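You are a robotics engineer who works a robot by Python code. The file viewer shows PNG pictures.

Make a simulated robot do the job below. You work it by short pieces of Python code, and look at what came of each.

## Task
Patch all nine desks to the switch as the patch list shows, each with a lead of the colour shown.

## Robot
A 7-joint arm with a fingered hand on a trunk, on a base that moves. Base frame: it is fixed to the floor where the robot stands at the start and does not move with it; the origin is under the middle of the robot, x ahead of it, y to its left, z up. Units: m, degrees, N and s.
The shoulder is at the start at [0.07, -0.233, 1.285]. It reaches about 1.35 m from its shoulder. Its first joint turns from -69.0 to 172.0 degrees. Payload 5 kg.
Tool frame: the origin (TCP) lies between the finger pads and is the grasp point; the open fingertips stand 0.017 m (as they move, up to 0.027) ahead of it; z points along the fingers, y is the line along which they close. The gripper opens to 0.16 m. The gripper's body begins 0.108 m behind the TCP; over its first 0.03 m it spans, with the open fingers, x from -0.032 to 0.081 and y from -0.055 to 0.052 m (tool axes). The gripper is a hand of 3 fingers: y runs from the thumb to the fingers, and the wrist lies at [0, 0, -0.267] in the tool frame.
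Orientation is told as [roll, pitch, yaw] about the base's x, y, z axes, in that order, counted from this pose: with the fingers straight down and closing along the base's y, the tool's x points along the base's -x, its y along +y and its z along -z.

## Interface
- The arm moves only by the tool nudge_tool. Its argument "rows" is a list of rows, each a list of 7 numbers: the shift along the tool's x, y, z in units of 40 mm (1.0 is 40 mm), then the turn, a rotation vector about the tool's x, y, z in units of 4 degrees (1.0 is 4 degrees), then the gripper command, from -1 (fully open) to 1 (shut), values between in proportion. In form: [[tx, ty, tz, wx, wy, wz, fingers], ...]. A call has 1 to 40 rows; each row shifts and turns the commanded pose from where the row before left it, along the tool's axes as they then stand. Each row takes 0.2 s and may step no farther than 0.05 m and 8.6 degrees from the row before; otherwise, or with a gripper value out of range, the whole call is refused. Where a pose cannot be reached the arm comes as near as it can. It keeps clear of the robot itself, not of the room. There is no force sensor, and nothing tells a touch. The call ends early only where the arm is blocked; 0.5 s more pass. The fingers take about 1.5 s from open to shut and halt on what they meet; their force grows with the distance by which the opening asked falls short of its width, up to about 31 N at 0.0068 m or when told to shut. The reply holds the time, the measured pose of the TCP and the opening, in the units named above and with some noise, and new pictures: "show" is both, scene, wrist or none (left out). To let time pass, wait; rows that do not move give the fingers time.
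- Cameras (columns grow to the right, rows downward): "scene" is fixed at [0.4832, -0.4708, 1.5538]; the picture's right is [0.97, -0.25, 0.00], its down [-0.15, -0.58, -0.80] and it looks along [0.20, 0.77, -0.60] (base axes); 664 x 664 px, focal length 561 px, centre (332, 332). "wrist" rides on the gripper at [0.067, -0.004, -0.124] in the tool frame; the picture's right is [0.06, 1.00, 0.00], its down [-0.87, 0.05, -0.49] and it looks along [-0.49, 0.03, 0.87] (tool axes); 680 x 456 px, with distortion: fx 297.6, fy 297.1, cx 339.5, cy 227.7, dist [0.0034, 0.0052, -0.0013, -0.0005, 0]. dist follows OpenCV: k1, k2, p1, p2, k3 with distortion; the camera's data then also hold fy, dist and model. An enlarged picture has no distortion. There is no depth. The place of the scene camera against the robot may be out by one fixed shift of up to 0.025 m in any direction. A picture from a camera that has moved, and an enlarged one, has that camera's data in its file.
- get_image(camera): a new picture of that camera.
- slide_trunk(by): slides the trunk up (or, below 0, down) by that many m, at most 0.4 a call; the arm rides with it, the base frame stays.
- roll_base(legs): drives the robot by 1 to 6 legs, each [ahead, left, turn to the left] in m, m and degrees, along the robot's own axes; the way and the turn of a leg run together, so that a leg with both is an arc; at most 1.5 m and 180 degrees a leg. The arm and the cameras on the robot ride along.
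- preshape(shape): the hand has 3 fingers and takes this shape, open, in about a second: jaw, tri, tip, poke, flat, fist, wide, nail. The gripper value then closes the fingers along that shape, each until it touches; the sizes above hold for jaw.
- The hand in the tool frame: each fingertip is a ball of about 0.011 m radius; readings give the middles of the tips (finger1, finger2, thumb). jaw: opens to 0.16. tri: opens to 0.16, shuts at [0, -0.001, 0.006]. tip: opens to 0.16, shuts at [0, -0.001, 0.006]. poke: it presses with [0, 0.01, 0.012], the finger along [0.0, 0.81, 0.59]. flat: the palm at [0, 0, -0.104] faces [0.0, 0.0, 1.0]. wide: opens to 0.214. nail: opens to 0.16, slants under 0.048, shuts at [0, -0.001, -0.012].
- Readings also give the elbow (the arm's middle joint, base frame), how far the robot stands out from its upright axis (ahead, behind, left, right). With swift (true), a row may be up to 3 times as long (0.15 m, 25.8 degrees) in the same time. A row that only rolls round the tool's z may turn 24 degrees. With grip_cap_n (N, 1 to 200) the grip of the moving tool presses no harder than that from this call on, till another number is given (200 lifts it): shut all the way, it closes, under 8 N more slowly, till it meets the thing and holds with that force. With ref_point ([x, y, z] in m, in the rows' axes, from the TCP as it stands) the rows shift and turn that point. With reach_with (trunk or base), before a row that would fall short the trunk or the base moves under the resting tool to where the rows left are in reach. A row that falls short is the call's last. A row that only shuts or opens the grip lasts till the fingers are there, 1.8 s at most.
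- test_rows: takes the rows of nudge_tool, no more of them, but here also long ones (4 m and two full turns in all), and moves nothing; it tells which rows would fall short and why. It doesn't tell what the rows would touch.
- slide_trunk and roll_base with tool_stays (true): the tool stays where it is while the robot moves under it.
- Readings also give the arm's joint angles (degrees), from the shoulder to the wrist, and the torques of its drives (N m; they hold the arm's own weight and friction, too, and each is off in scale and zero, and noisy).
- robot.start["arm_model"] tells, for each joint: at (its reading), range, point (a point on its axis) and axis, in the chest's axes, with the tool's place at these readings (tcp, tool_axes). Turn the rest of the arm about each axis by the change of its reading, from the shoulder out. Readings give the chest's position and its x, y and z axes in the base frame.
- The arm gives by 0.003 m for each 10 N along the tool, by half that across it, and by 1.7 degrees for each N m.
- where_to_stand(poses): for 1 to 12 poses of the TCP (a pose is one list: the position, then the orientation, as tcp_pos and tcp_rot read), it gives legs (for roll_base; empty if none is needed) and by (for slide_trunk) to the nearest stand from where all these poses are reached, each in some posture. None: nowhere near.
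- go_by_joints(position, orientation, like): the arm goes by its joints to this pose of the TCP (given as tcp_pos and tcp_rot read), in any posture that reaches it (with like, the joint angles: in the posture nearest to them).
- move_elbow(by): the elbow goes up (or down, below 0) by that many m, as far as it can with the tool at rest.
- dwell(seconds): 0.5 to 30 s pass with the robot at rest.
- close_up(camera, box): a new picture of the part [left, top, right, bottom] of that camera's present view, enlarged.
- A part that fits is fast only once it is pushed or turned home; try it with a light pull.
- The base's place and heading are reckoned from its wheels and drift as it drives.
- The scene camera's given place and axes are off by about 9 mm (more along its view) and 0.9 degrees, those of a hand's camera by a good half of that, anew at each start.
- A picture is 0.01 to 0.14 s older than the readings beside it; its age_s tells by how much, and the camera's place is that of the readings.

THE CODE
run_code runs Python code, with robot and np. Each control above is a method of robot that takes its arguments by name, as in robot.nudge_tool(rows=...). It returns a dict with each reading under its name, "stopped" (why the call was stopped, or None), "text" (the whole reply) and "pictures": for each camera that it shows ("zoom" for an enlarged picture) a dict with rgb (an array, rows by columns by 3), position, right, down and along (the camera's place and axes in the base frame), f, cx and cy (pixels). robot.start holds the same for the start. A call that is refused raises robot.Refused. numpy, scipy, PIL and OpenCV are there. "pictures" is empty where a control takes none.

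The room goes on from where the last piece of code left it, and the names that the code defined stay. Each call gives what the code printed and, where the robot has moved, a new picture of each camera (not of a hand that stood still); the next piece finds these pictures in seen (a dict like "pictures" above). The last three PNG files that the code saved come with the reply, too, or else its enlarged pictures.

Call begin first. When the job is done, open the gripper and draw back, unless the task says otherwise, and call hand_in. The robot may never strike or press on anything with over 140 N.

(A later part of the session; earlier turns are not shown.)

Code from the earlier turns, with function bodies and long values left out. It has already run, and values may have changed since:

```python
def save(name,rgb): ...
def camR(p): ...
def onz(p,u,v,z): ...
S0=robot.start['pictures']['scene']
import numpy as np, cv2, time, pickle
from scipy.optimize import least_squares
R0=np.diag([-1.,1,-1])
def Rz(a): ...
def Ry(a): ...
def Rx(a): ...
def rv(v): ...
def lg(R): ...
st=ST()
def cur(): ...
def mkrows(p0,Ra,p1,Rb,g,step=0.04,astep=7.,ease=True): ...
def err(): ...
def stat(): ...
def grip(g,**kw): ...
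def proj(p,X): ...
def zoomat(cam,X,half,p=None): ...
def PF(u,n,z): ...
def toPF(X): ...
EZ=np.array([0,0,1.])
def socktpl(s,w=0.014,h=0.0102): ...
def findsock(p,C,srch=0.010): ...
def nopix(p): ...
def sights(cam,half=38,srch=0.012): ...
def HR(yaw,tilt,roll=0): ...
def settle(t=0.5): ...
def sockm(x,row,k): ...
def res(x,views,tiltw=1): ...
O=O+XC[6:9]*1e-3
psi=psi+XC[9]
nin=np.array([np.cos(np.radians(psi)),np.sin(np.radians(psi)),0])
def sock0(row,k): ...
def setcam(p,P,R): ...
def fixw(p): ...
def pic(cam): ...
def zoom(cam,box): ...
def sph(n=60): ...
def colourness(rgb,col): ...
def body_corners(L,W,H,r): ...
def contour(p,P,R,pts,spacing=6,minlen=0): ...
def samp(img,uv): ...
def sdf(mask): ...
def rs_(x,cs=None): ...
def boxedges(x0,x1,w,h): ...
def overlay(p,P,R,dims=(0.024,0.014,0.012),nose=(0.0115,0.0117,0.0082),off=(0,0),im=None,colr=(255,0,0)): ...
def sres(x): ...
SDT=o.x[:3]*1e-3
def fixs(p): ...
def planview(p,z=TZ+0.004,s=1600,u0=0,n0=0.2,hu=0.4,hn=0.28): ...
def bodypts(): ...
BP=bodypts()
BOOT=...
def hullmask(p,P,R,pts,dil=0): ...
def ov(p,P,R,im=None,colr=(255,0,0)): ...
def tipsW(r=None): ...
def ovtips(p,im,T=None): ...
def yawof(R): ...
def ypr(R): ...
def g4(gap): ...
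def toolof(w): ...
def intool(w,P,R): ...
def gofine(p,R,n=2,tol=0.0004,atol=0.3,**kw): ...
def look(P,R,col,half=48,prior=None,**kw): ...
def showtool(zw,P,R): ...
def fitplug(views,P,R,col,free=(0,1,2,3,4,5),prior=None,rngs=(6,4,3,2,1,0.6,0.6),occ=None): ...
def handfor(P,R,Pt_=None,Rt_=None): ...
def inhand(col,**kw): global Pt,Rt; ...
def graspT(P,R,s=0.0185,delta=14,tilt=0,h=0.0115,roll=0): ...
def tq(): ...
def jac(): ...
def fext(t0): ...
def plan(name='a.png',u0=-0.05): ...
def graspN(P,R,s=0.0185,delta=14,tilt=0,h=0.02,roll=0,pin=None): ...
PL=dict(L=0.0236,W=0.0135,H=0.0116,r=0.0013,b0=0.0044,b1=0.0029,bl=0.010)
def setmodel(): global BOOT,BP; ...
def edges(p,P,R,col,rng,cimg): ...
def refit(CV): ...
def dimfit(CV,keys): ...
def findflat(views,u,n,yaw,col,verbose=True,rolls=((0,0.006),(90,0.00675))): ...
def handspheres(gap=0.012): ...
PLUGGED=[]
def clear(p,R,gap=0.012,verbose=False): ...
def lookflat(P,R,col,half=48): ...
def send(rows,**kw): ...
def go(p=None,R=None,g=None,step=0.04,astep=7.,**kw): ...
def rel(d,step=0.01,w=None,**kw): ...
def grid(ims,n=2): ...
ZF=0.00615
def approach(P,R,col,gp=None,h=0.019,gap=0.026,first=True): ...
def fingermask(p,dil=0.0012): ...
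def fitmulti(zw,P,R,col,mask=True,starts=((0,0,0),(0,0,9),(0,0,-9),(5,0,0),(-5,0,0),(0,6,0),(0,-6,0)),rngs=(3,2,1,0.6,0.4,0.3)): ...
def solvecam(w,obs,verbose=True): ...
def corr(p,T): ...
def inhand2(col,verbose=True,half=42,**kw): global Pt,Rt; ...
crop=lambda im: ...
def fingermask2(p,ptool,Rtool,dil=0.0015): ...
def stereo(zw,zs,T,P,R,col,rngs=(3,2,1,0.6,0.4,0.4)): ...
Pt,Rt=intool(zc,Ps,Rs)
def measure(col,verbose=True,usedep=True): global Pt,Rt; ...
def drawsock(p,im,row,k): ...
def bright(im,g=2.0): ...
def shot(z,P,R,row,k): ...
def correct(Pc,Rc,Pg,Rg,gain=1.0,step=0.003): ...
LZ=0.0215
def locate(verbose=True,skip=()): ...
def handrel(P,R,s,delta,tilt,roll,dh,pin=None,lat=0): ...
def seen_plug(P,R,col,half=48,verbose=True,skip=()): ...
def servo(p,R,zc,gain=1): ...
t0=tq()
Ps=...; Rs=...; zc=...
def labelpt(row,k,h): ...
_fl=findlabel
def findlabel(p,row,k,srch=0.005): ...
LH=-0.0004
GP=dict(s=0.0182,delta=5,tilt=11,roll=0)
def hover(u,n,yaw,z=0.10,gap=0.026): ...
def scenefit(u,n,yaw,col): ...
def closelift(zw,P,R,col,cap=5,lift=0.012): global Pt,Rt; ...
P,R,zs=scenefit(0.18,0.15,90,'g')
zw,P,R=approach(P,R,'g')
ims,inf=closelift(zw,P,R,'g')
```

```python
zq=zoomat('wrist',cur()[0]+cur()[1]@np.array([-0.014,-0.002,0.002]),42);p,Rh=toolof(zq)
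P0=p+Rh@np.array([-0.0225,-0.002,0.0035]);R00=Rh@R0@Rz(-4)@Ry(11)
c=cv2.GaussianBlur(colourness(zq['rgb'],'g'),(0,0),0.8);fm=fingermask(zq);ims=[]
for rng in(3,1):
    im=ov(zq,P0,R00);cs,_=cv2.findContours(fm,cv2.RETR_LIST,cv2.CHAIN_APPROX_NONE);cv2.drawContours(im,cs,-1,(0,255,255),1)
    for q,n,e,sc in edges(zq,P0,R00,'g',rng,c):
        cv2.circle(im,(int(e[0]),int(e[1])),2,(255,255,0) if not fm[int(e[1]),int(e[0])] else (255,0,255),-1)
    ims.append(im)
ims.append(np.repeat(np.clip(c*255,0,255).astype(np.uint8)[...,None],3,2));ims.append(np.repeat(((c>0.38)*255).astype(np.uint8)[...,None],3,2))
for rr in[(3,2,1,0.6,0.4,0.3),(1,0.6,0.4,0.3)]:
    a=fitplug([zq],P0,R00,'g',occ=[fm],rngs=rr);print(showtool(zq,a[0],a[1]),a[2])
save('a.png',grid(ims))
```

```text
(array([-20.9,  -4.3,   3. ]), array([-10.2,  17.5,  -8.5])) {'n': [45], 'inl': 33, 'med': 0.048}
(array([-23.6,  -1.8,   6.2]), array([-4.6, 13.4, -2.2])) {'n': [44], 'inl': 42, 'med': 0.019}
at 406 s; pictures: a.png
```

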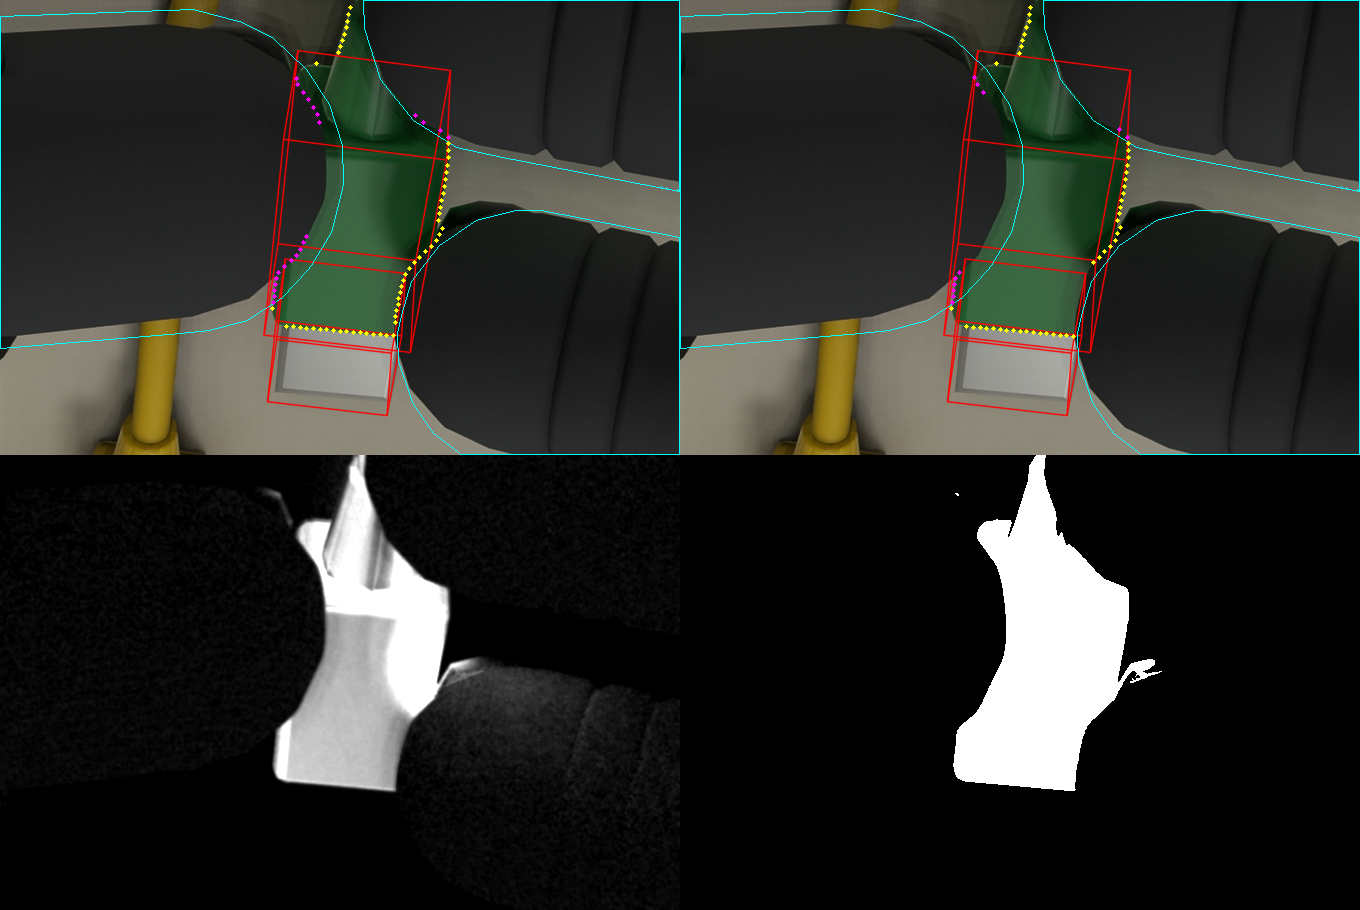

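```python
def sdpoly(q,H):
    a=H;b=np.roll(H,-1,0);d=b-a;w=q[:,None]-a[None];t=np.clip((w*d).sum(2)/((d*d).sum(1)+1e-9),0,1)
    dist=np.linalg.norm(w-t[...,None]*d,axis=2);j=dist.argmin(1);i=np.arange(len(q));cr=d[:,0]*w[...,1]-d[:,1]*w[...,0]
    ins=(cr>=0).all(1)|(cr<=0).all(1);return np.where(ins,-1,1)*dist[i,j],j,t[i,j]
def sdplug(p,P,R,q,Rc):
    def pr(X):
        c=(X-p['position'])@Rc;return c[:,:2]/c[:,2:]*p['f']+[p['cx'],p['cy']],c[:,2]
    uv,z=pr(P+body_corners(PL['L'],PL['W'],PL['H'],PL['r'])@R.T);h=cv2.convexHull(uv.astype(np.float32),returnPoints=False)[:,0]
    d,j,t=sdpoly(q,uv[h]);zz=z[h][j]*(1-t)+np.roll(z[h],-1)[j]*t;d1=d-PL['r']*p['f']/zz
    uv,z=pr(P+BOOT@R.T);h=cv2.convexHull(uv.astype(np.float32),returnPoints=False)[:,0]
    return np.minimum(d1,sdpoly(q,uv[h])[0])
def boundary(p,P,R,col,margin=4,thr=0.38):
    sc=p['f']/((P-p['position'])@p['along'])*1e-3;c=cv2.GaussianBlur(colourness(p['rgb'],col),(0,0),0.8)
    m=(c>thr).astype(np.uint8);k=max(1,int(sc*0.35))*2+1;ker=cv2.getStructuringElement(cv2.MORPH_ELLIPSE,(k,k))
    m=cv2.morphologyEx(cv2.morphologyEx(m,cv2.MORPH_OPEN,ker),cv2.MORPH_CLOSE,ker)
    nl,lab=cv2.connectedComponents(m);hm=hullmask(p,P,R,BP)>0;cnt=np.bincount(lab[hm],minlength=nl);cnt[0]=0
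    if cnt.max()<15*sc*sc: return None
    m=np.isin(lab,np.where(cnt>4*sc*sc)[0]).astype(np.uint8);cs,_=cv2.findContours(m,cv2.RETR_EXTERNAL,cv2.CHAIN_APPROX_NONE)
    q=np.concatenate([x[::max(1,int(sc*0.4)),0] for x in cs]).astype(float);H,W=m.shape
    q=q[(q>4).all(1)&(q[:,0]<W-5)&(q[:,1]<H-5)]
    g=cv2.GaussianBlur(m.astype(np.float32),(0,0),1.5);N=-np.c_[samp(cv2.Sobel(g,cv2.CV_32F,1,0),q),samp(cv2.Sobel(g,cv2.CV_32F,0,1),q)];N/=np.linalg.norm(N,axis=1)[:,None]+1e-9
    q=q+0.5*N;rgb=p['rgb'].astype(np.float32);t=np.arange(-3,3.01,0.25)
    for it in range(2):
        gg=q[:,None]+t[None,:,None]*N[:,None];C=np.stack([samp(rgb[...,k],gg) for k in range(3)],-1);ci=C[:,:3].mean(1);d=C[:,-3:].mean(1)-ci
        a=np.clip(((C-ci[:,None])*d[:,None]).sum(2)/((d*d).sum(1)[:,None]+1e-6),0,1);q=q+N*np.clip((0.5-a).sum(1)*0.25,-1,1)[:,None]
    d=sdplug(p,P,R,q,camR(p))/sc;return q[d<margin],sc
def fitj(zw,P,R,col,zs=None,T=None,prior=(6,6,6,10,10,10),scales=(1.0,0.4,0.15,0.08),margin=4):
    # joint fit in the wrist view (plug + 3 fingertips); optional scene view through model-side edges
    zc=zw if T is None else corr(zw,T);b=boundary(zc,P,R,col,margin)
    if b is None or len(b[0])<30: return P,R,dict(inl=0,n=[0],med=9,frac=0)
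    q,sc=b;pt,Rt_=toolof(zc);Rc=camR(zc);tp=np.array(st.r['fingertips'])+[0,0.0010,0];F=[]
    for t,rad,sg in zip(tp,(0.010,0.010,0.0116),(1,1,-1)):
        X=pt+np.array([t,t+[0,sg*0.028,-0.007]])@Rt_.T;F.append((proj(zc,X),rad*zc['f']/((X[0]-zc['position'])@zc['along'])))
    def sdf_(x):
        out=[]
        for i,(uv,rad) in enumerate(F):
            a=uv[0]+x[3*i:3*i+2]*sc;d=uv[1]-uv[0];t=np.clip((q-a)@d/(d@d),0,1);out.append(np.linalg.norm(q-a-t[:,None]*d,axis=1)-rad-x[3*i+2]*sc)
        return -np.min(out,0)
    def pose(x): return P+x[:3]*1e-3,rv(np.radians(x[3:6]))@R
    x=np.zeros(15);pw=np.r_[prior,[1,1,0.3]*3];cs=None if zs is None else cv2.GaussianBlur(colourness(zs['rgb'],col),(0,0),0.8)
    occ=None if zs is None else fingermask2(zs,pt,Rt_).astype(np.float32);E=None
    for fs in scales:
        if zs is not None:
            e=[a for a in edges(zs,*pose(x),col,max(0.6,3*fs),cs) if samp(occ,a[2][None])[0]<0.5];E=[np.array(a) for a in zip(*e)] if len(e)>5 else None
        def rho(d,s): return np.sign(d)*s*np.sqrt(np.log1p((d/s)**2))
        def f(x,raw=False):
            Pn,Rn=pose(x);a=sdplug(zc,Pn,Rn,q,Rc)/sc;c=sdf_(x[6:])/sc
            if raw: return a,c
            out=[np.where(a>c,rho(a,fs),rho(c,fs*2)*0.5),x/pw*(0.1+fs)]
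            if E is not None: out.append(rho(((proj(zs,Pn+E[0]@Rn.T)-E[2])*E[1]).sum(1)/E[3],max(fs,0.15))*0.7)
            return np.concatenate(out)
        o=least_squares(f,x,max_nfev=25);x=o.x
    a,c=f(x,True);own=(a>c);inl=int((np.abs(a[own])<0.12).sum())
    good=(np.abs(np.maximum(a,c))<np.where(own,0.12,0.35))
    return (*pose(x),dict(inl=inl,n=[int(own.sum()),0 if E is None else len(E[0])],med=round(float(np.median(np.abs(a[own]))),3) if own.any() else 9,frac=round(float(good.mean()),2),cost=round(float((rho(np.maximum(a,c),0.12)**2).sum()),2)))
t=time.time()
for y,p_,r_ in((0,0,0),(0,0,12),(0,0,-12),(8,0,0),(-8,0,0),(0,8,0),(0,-8,0)):
    a=fitj(zq,P0+np.random.randn(3)*0.001,R00@Rz(y)@Ry(p_)@Rx(r_),'g');print(showtool(zq,a[0],a[1]),a[2])
print(time.time()-t);save('a.png',ov(zq,a[0],a[1]))
```

```text
(array([-20. ,  -3.7,   2. ]), array([-8.6, 19.5, -6.2])) {'inl': 47, 'n': [107, 0], 'med': 0.156, 'frac': 0.66, 'cost': 3.37}
(array([-20.8,  -2.6,   3. ]), array([-6.1, 18.7, 16.1])) {'inl': 21, 'n': [112, 0], 'med': 0.406, 'frac': 0.52, 'cost': 4.74}
(array([-23.5,  -1.9,   6. ]), array([-4.6, 13.5, -2.7])) {'inl': 83, 'n': [93, 0], 'med': 0.023, 'frac': 0.94, 'cost': 1.07}
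(array([-24.2,  -3. ,   7.6]), array([ 1.3, 18. ,  6.3])) {'inl': 35, 'n': [100, 0], 'med': 0.212, 'frac': 0.55, 'cost': 5.96}
(array([-20.3,  -3.6,   2.4]), array([-8.5, 18.9, -6.3])) {'inl': 48, 'n': [108, 0], 'med': 0.155, 'frac': 0.66, 'cost': 3.41}
(array([-23.4,  -1.9,   5.9]), array([-4.6, 13.8, -2.5])) {'inl': 83, 'n': [93, 0], 'med': 0.02, 'frac': 0.94, 'cost': 1.05}
(array([-23.6,  -1.9,   6.1]), array([-4.6, 13.4, -2.7])) {'inl': 83, 'n': [93, 0], 'med': 0.023, 'frac': 0.94, 'cost': 1.08}
8.901004314422607
at 406 s; pictures: a.png
```

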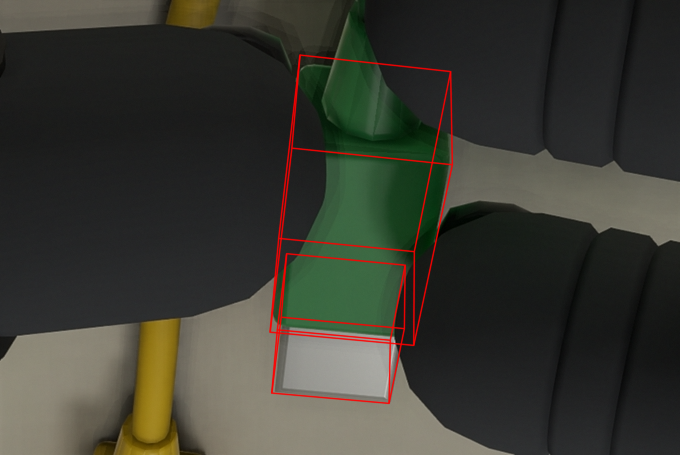

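```python
STARTS=[(0,0,0),(0,-6,0),(0,0,-9),(0,0,9),(5,0,0),(-5,0,0),(0,6,0),(4,-5,-6),(-4,-5,6),(0,-12,0),(0,0,-18),(0,0,18)]
def fitbest(zw,P,R,col,ok=0.88,**kw):
    best=None
    for i,(y,p_,r_) in enumerate(STARTS):
        Rs=R@Rz(y)@Ry(p_)@Rx(r_);c=P-R[:,0]*0.008
        a=fitj(zw,c+Rs[:,0]*0.008,Rs,col,scales=(0.4,0.15,0.08) if i==0 else (1.0,0.4,0.15,0.08),**kw)
        if a[2]['inl']==0 and i>1: break
        if best is None or a[2]['frac']>best[2]['frac']: best=a
        if best[2]['frac']>=ok: break
    return best
def inhand2(col,verbose=True,half=42):
    global Pt,Rt
    p,R=cur();zw=zoomat('wrist',p+R@Pt-0.011*(R@Rt)[:,0],half);p,R=toolof(zw)
    P,Rr,inf=fitbest(zw,p+R@Pt,R@Rt,col)
    if inf['frac']>0.75: Pt,Rt=intool(zw,P,Rr)
    if verbose: print('inhand',*showtool(zw,P,Rr),inf,st.r['fingertips'])
    return zw,P,Rr,inf
def PR(yaw,pitch=0,roll=0): return Rz(psi+yaw)@Ry(-pitch)@Rx(roll)   # pitch: nose up
def pathrows(wps,step=0.012,astep=4):
    p0,Ra=cur();rows=[]
    for w in wps:
        p1,Rb=handfor(PF(*w[:3]),PR(*w[3:]));rows+=mkrows(p0,Ra,p1,Rb,st.g,step,astep,ease=False);p0,Ra=p1,Rb
    return rows,p1,Rb
def testpath(wps):
    p0,Ra=cur();rows=[];mc=1e9
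    for w in wps:
        p1,Rb=handfor(PF(*w[:3]),PR(*w[3:]));rows+=mkrows(p0,Ra,p1,Rb,st.g,0.06,12,ease=False)
        for t in np.linspace(0.1,1,10):
            c=clear(p0*(1-t)+p1*t,Ra@rv(lg(Ra.T@Rb)*t),0.005);mc=min(mc,min(v[0] for v in c.values()))
        p0,Ra=p1,Rb
    tx=robot.test_rows(rows=rows)['text'].split('\n')[0] if len(rows)<=40 else 'too long';return tx,mc
def carry(wps,step=0.012,astep=4,minc=4):
    tx,mc=testpath(wps);assert tx.startswith('every') and mc>minc,(tx,mc)
    rows,p1,Rb=pathrows(wps,step,astep);send(rows);st.cp,st.cR=p1,Rb
    e=err()
    if np.linalg.norm(e[0])>5 or np.linalg.norm(e[1])>1.5: print('WARN pose error',e[0].round(1),e[1].round(1))
    settle()
def wide(): return zoom('scene',[150,150,610,610])['rgb']
Pt,Rt=intool(zq,a[0],a[1])
carry([(0.22,0.17,0.04,100),(0.36,0.21,0.05,105),(0.52,0.25,0.07,105)]);zw,Pm,Rm,inf=inhand2('g');i1=wide()
print(testpath([(0.44,0.27,0.25,105,20),(0.33,0.27,0.42,100,30),(0.25,0.27,0.52,90,30),(0.22,0.27,0.52,20,30),(0.2,0.27,0.52,-55,30),(0.12,0.22,0.42,-55,30),(-0.02,0.14,0.28,-55,20),(-0.13,0.08,0.12,-45,0)]))
save('a.png',i1)
```

```text
inhand [-23.1  -1.7   5.6] [-3.9 14.  -3. ] {'inl': 80, 'n': [95, 0], 'med': 0.024, 'frac': 0.89, 'cost': 1.49} [[0.0151, 0.0088, -0.0116], [-0.0155, 0.0132, -0.0115], [0.0, -0.0158, -0.0132]]
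('would fall short: row 16, 17, 18, 19, 20, 21 (row 16: joint 4 at its end (1 is at the shoulder); short by 0.005 m and 12.0 degrees; another posture of the arm reaches the last pose; with reach_with the robot looks for a place from which the rows are in reach)', 40.6)
at 414 s; pictures: scene, wrist, a.png
```

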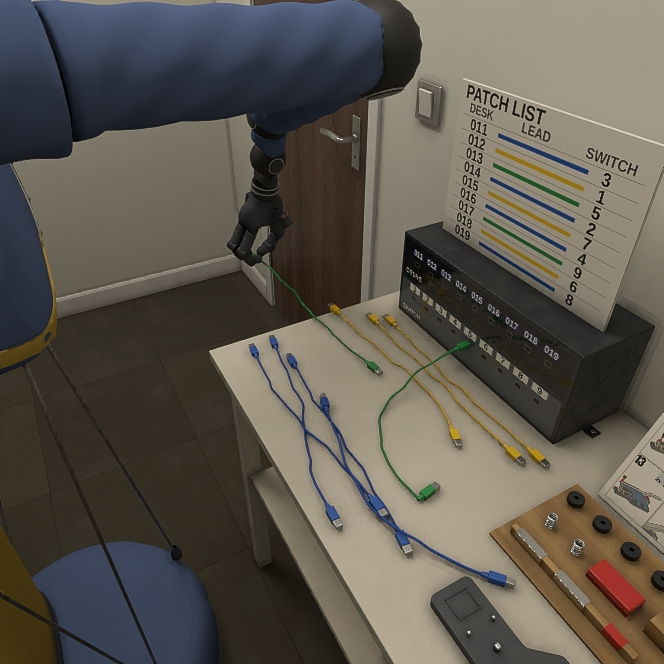

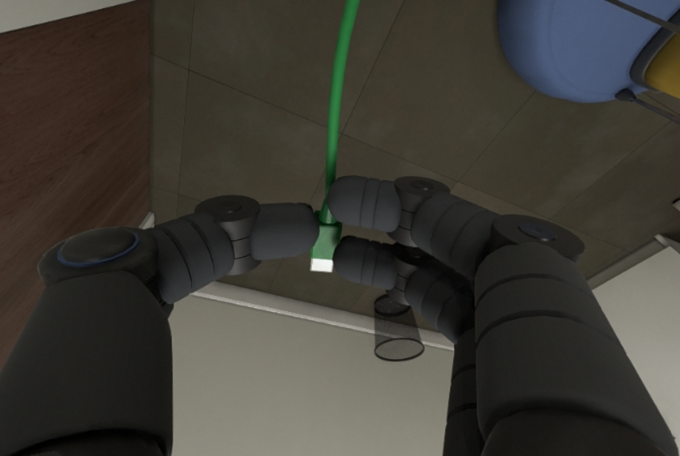

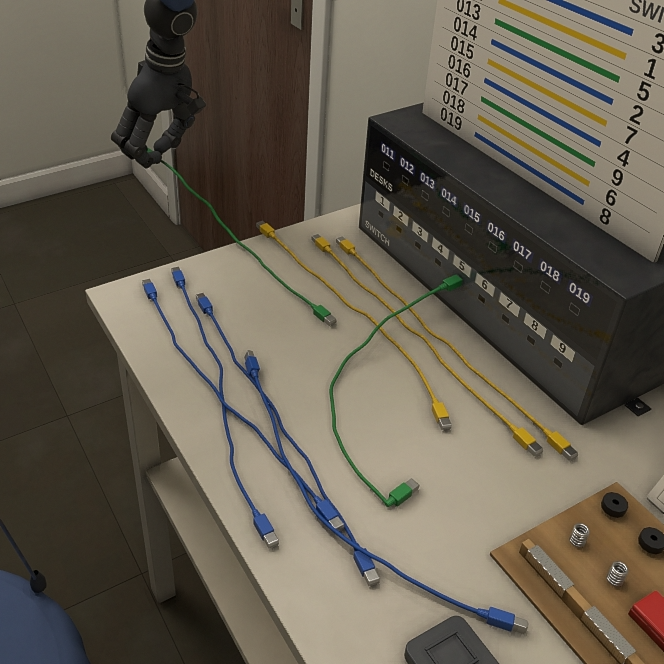

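```python
for pit,n in((10,0.22),(0,0.22),(10,0.17)):
    W=[(0.44,0.25,0.25,105,15),(0.33,0.24,0.42,100,pit),(0.26,n,0.5,90,pit),(0.24,n,0.5,20,pit),(0.2,n+0.03,0.5,-55,pit),(0.12,0.22,0.42,-55,pit),(-0.02,0.14,0.28,-55,pit),(-0.13,0.08,0.12,-45,0)]
    print(pit,n,testpath(W))
```

```text
10 0.22 ('every row is in reach', 40.6)
0 0.22 ('every row is in reach', 40.6)
10 0.17 ('every row is in reach', 40.6)
at 414 s; pictures: scene, wrist
```

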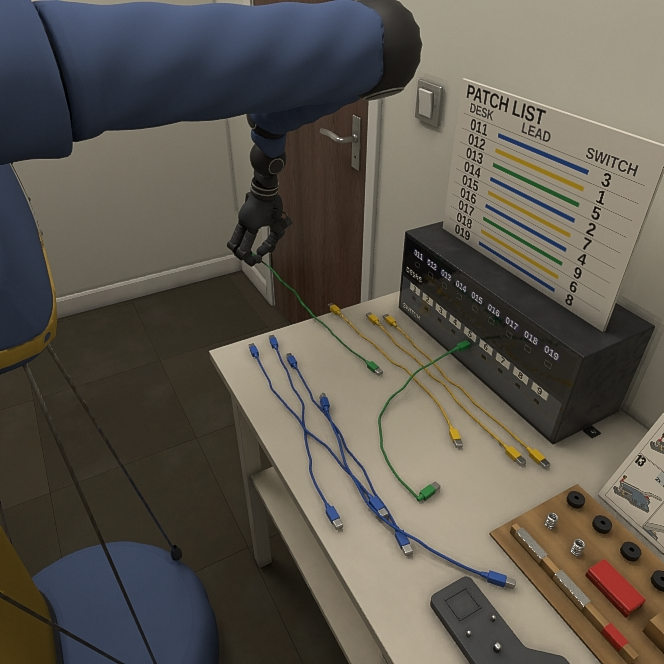

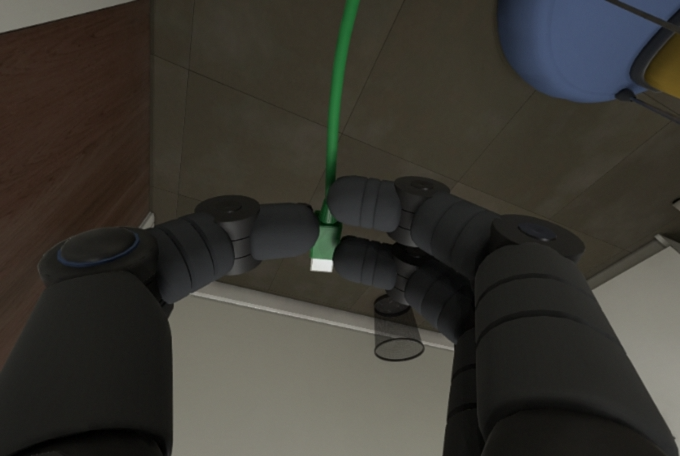

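```python
carry([(0.44,0.25,0.25,105,15),(0.33,0.24,0.42,100,10),(0.26,0.22,0.5,90,10)],step=0.02);zw,Pm,Rm,inf=inhand2('g');i1=pic('scene')['rgb']
carry([(0.22,0.2,0.5,20,10),(0.17,0.22,0.5,-55,10)],step=0.015,astep=5);settle(1);zw,Pm,Rm,inf=inhand2('g')
save('a.png',np.hstack([i1,pic('scene')['rgb']]))
```

```text
inhand [-25.9  -2.9  -0. ] [ -6.9 -13.7  -7. ] {'inl': 86, 'n': [93, 0], 'med': 0.03, 'frac': 0.97, 'cost': 0.87} [[0.0156, 0.0069, -0.0133], [-0.015, 0.0127, -0.0098], [0.0, -0.0158, -0.0132]]
inhand [-24.8  -2.5  -2.9] [ -6.5 -16.    0. ] {'inl': 81, 'n': [92, 0], 'med': 0.037, 'frac': 0.94, 'cost': 1.03} [[0.0156, 0.0069, -0.0133], [-0.0143, 0.013, -0.0114], [0.0009, -0.0153, -0.0126]]
at 431 s; pictures: scene, wrist, a.png
```

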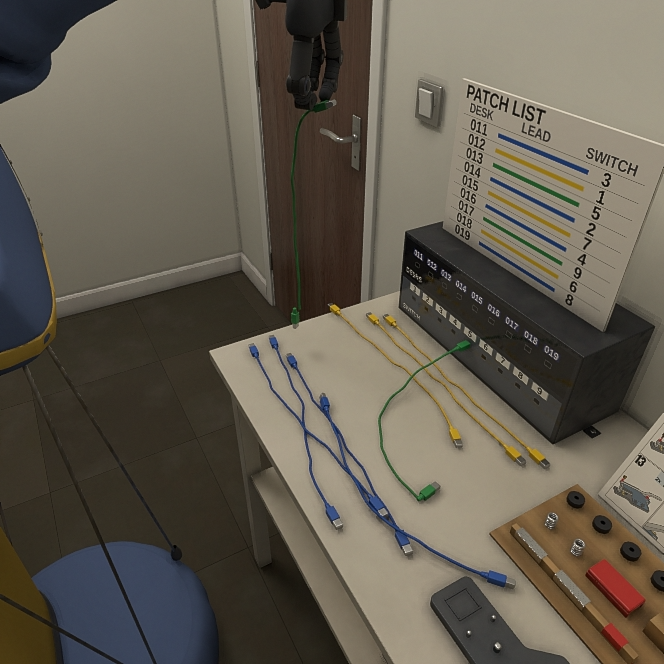

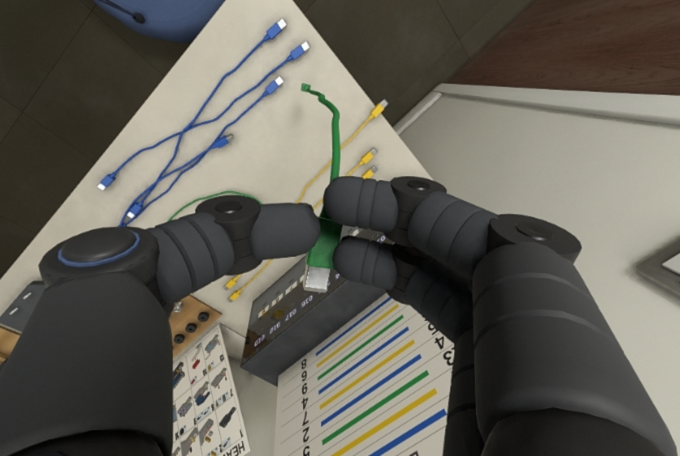

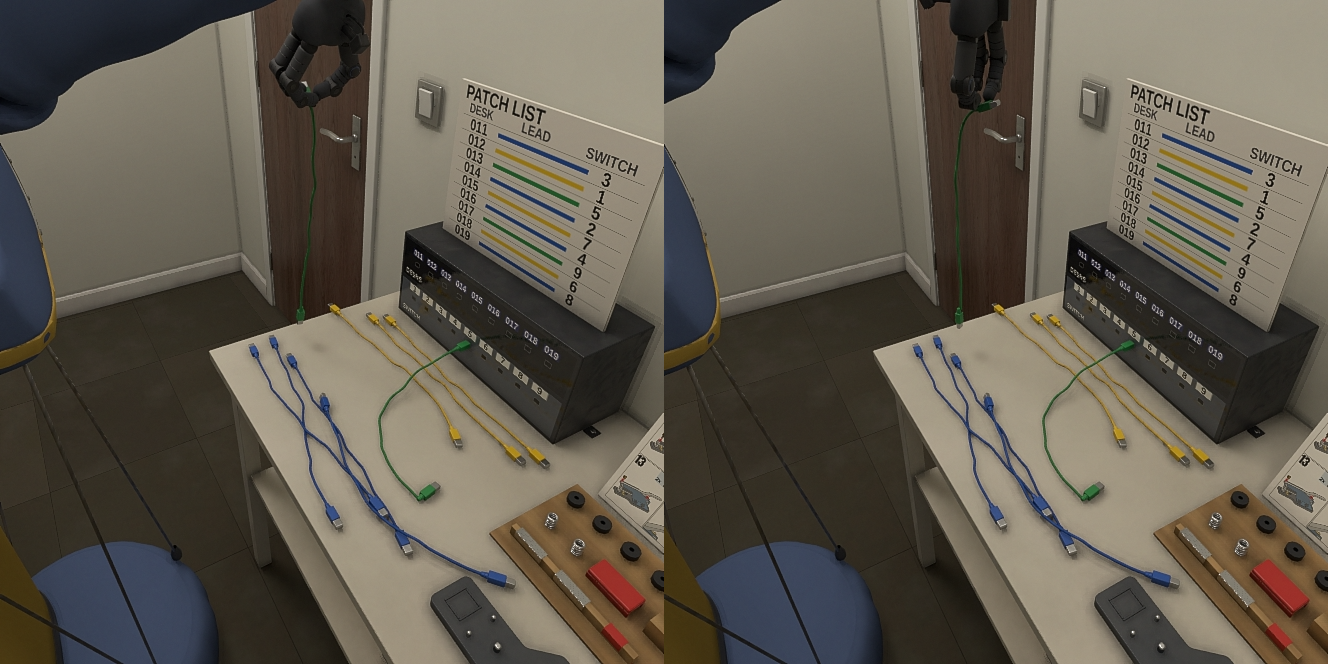

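```python
s=pic('scene')
for nm,uv in [('G2free',(429,491)),('Y3R',(456,435)),('Y3L',(335,309))]: print(nm,toPF(onz(s,*uv,O[2]+0.008)))
carry([(0.16,0.26,0.49,-83,38),(0.12,0.255,0.44,-83,38),(0.0,0.24,0.35,-83,35),(-0.12,0.225,0.24,-83,25),(-0.21,0.21,0.12,-83,15)],step=0.012);zw,Pm,Rm,inf=inhand2('g')
save('a.png',wide())
```

```text
G2free [-0.2182  0.2504  0.008 ]
Y3R [-0.1447  0.1372  0.008 ]
Y3L [0.2964 0.1362 0.008 ]
Traceback (most recent call last):
  File "code62", line 4, in <module>
    carry([(0.16,0.26,0.49,-83,38),(0.12,0.255,0.44,-83,38),(0.0,0.24,0.35,-83,35),(-0.12,0.225,0.24,-83,25),(-0.21,0.21,0.12,-83,15)],step=0.012);zw,Pm,Rm,inf=inhand2('g')
    ~~~~~^^^^^^^^^^^^^^^^^^^^^^^^^^^^^^^^^^^^^^^^^^^^^^^^^^^^^^^^^^^^^^^^^^^^^^^^^^^^^^^^^^^^^^^^^^^^^^^^^^^^^^^^^^^^^^^^^^^^^^^^^^^^^^^^^^^^^^^^^
  File "code59", line 34, in carry
    tx,mc=testpath(wps);assert tx.startswith('every') and mc>minc,(tx,mc)
                               ^^^^^^^^^^^^^^^^^^^^^^^^^^^^^^^^^^
AssertionError: ('would fall short: row 5, 6, 7 (row 5: joint 5, 7 at its end (1 is at the shoulder); short by 0.023 m and 1.0 degrees; another posture of the arm reaches the last pose; with reach_with the robot looks for a place from which the rows are in reach)', 116.9)
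at 434 s; pictures: scene, wrist
```

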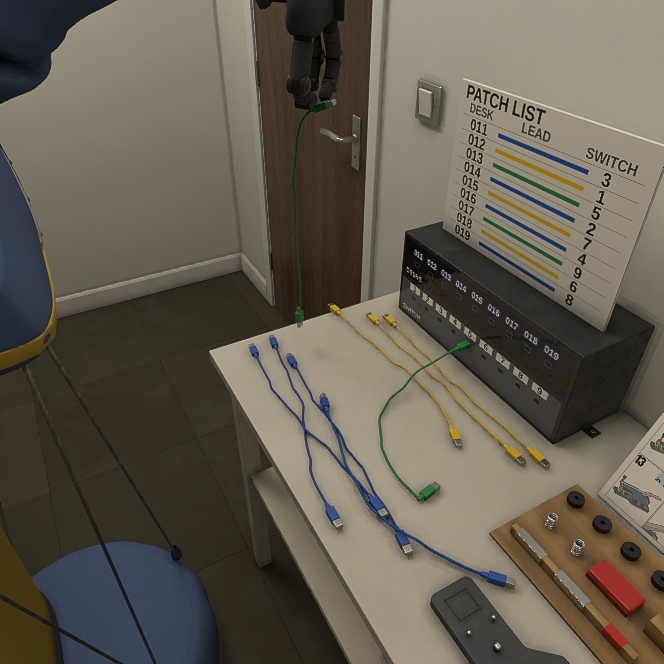

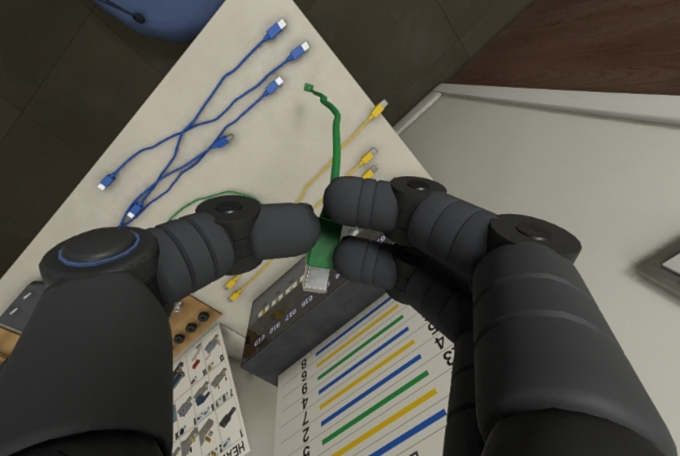

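```python
stat()
for y in(-70,-62,-55):
    W=[(0.16,0.245,0.49,y,30),(0.12,0.24,0.44,y,30),(0.0,0.23,0.35,y,25),(-0.12,0.215,0.24,y-8,20),(-0.21,0.2,0.12,-78,15),(-0.262,0.19,0.03,-78,8)]
    r=testpath(W);print(y,r)
    if r[0].startswith('every'): break
carry(W[:-1]);zw,Pm,Rm,inf=inhand2('g');save('a.png',wide());stat()
```

```text
t 429.8 pos [0.671, 0.4296, 1.2994] rot [7.4, 3.0, -31.2] gap 0.0022 err [-0.9  0.  -2.1] [0.26 0.15 0.19] q [121.7, 25.0, -99.4, 119.8, -71.8, 22.7, 143.7] chest [0.0896, 0.248, 1.4344]
-70 ('every row is in reach', 28.3)
inhand [-24.8  -2.5  -2.9] [ -6.5 -16.    0. ] {'inl': 0, 'n': [0], 'med': 9, 'frac': 0} [[0.0149, 0.0049, -0.0125], [-0.015, 0.0054, -0.0129], [-0.0001, -0.0091, -0.0131]]
t 447.8 pos [0.7994, 0.072, 0.9196] rot [0.2, 0.5, -56.6] gap 0.0 err [ 0.5 -2.   2.2] [-0.37 -0.35 -0.18] q [97.9, 53.4, -121.5, 113.4, -64.6, -5.4, 128.3] chest [0.0897, 0.2442, 1.4365]
at 448 s; pictures: scene, wrist, a.png
```

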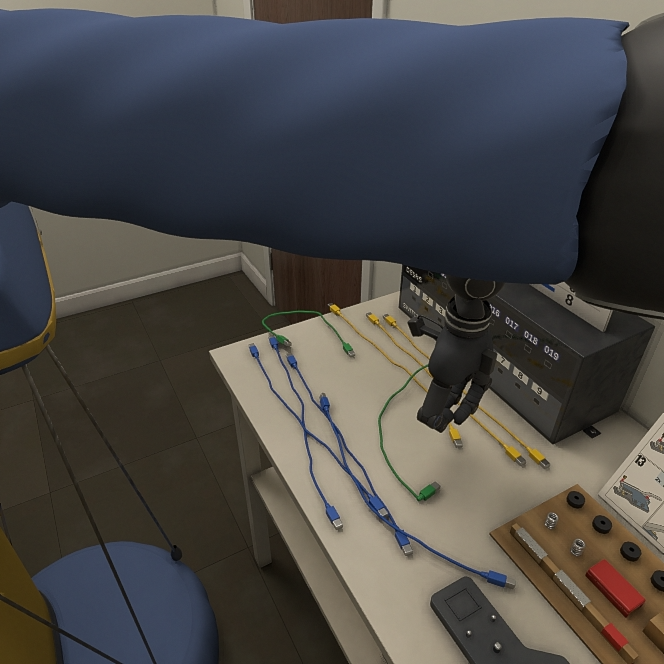

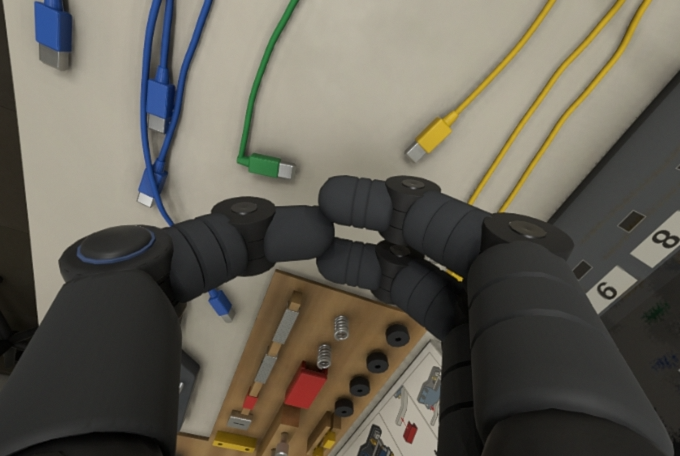

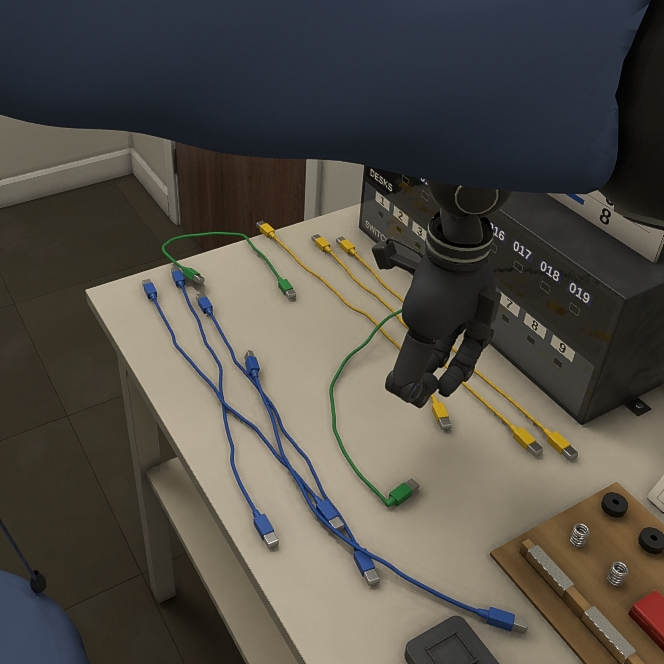

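```python
go(PF(0.0,0.22,0.25),HR(0,0),g=g4(0.026))
go(PF(0.2,0.22,0.2),HR(0,-15),g=g4(0.1));settle()
z=zoom('scene',[230,280,400,450]);save('a.png',z['rgb']);w=pic('wrist');save('b.png',planview(w,u0=0.2,hu=0.25,n0=0.22,hn=0.2,s=2400));plan('c.png',u0=0.05)
```

```text
at 454 s; pictures: scene, wrist, a.png, b.png, c.png
```

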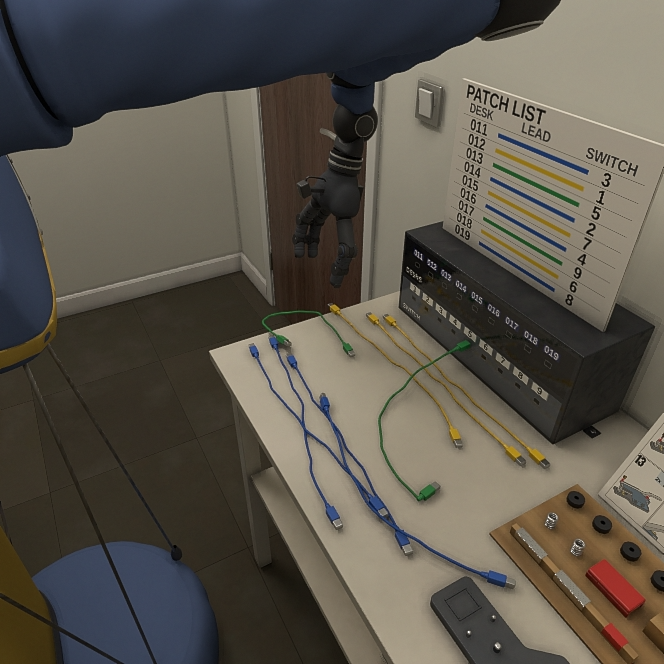

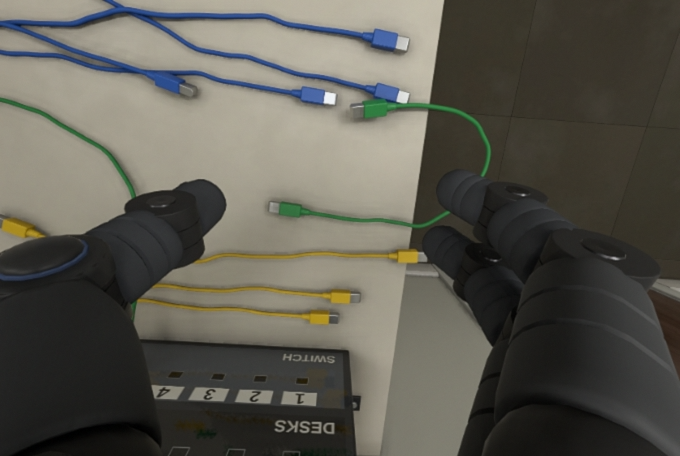

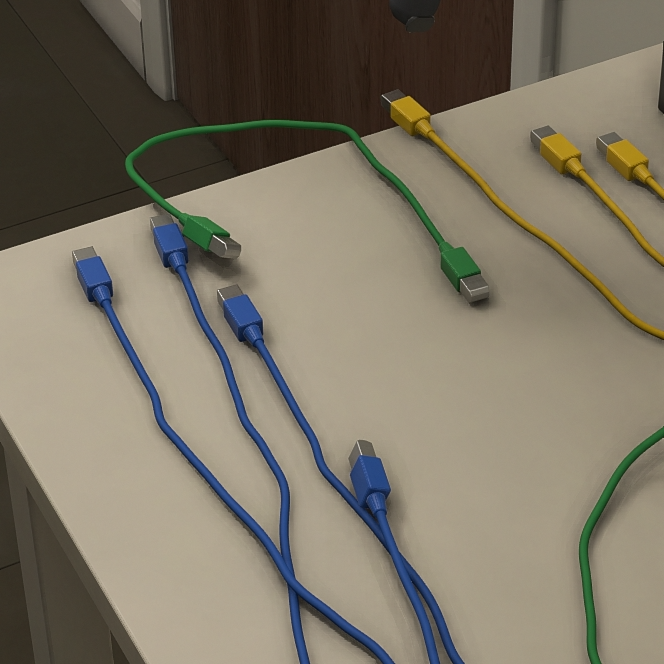

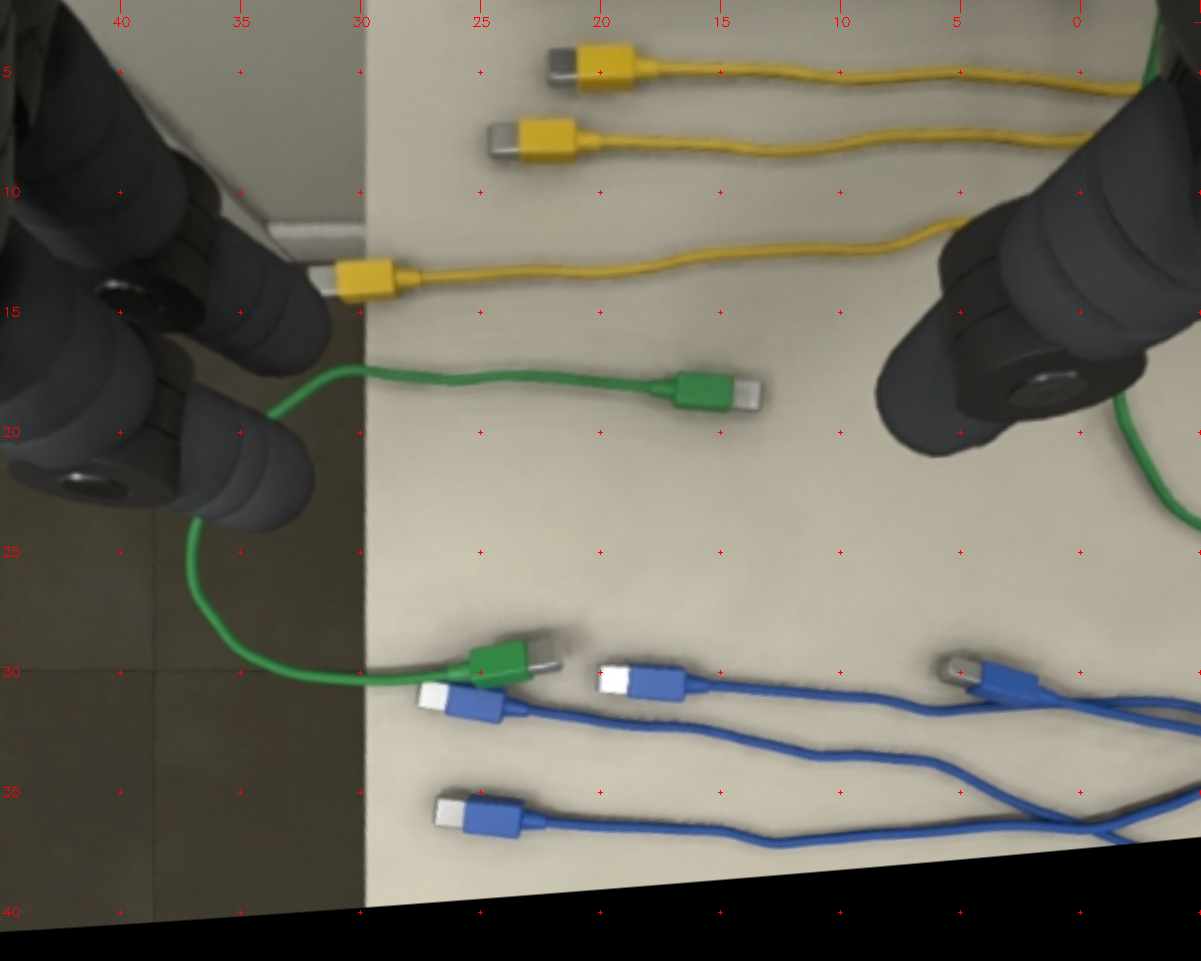

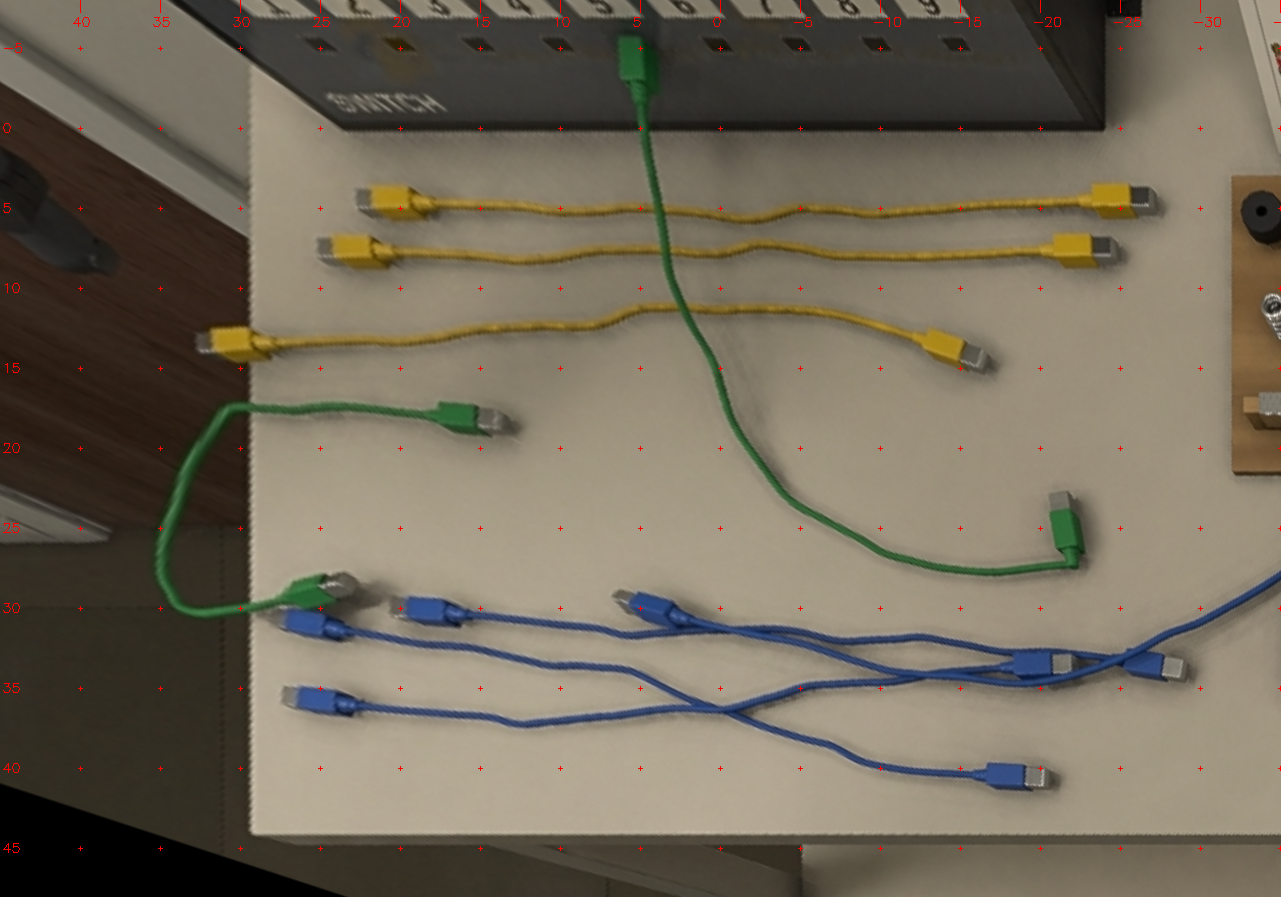

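```python
def stereofree(u,n,yaw,col,z=ZF,rolls=(0,),half=45):
    P0=PF(u,n,z);zw=zoomat('wrist',P0-PR(yaw)[:,0]*0.01,half);zs=zoomat('scene',P0,55);best=None
    for ro in rolls:
        Pw,Rw,iw=fitplug([zw],P0,PR(yaw,0,ro),col,prior=[10,10,4,15,15,15]);Ps,Rs,i2=fitplug([zs],Pw,Rw,col,prior=[5,5,1,15,15,15])
        print(ro,'wrist',(toPF(Pw)*1e3).round(1),ypr(Rw).round(1),iw,'scene',(toPF(Ps)*1e3).round(1),ypr(Rs).round(1),i2)
        if best is None or iw['inl']+i2['inl']>best[0]: best=(iw['inl']+i2['inl'],Pw,Rw,Ps,Rs)
    u_,v_=proj(zs,best[3])[0].astype(int);cr=lambda im:cv2.resize(im[max(0,v_-100):v_+100,max(0,u_-100):u_+100],(455,455),interpolation=cv2.INTER_CUBIC)
    return best[1:],np.hstack([ov(zw,best[1],best[2]),cr(ov(zs,best[3],best[4]))])
b,im=stereofree(0.144,0.184,-93,'g',rolls=(0,-20,20));save('a.png',im)
def testto(poses):
    p0,Ra=cur();rows=[]
    for p1,Rb in poses: rows+=mkrows(p0,Ra,p1,Rb,st.g,0.08,15,ease=False);p0,Ra=p1,Rb
    return robot.test_rows(rows=rows)['text'].split('\n')[0]
for dl in(5,12,18):
    gp=dict(GP,delta=dl);print(dl,testto([graspN(b[0],b[1],h=h,**gp) for h in(0.1,0.019)]))
stat()
```

```text
0 wrist [145.9 184.4   6.2] [-95.3   0.3  -3.5] {'n': [113], 'inl': 109, 'med': 0.028} scene [145.7 183.4   6.2] [-95.    0.2  -6.1] {'n': [41], 'inl': 40, 'med': 0.034}
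-20 wrist [145.9 184.3   5.8] [-95.2   0.4  -3.8] {'n': [113], 'inl': 109, 'med': 0.028} scene [146.1 183.2   5.8] [-95.    0.3  -6.2] {'n': [41], 'inl': 40, 'med': 0.037}
20 wrist [145.8 184.3   6.6] [-95.4  -1.6  28.8] {'n': [112], 'inl': 103, 'med': 0.023} scene [146.  182.9   6.6] [-93.8   0.9  46.2] {'n': [39], 'inl': 17, 'med': 0.193}
5 every row is in reach
12 every row is in reach
18 every row is in reach
t 453.6 pos [0.6835, 0.4447, 1.0016] rot [-0.2, 15.0, 15.1] gap 0.0993 err [-1.1  2.1  1.7] [-0.19 -0.05  0.08] q [99.5, 14.9, -113.0, 102.8, -69.3, 19.2, 85.8] chest [0.0893, 0.2487, 1.4349]
at 454 s; pictures: scene, wrist, a.png
```

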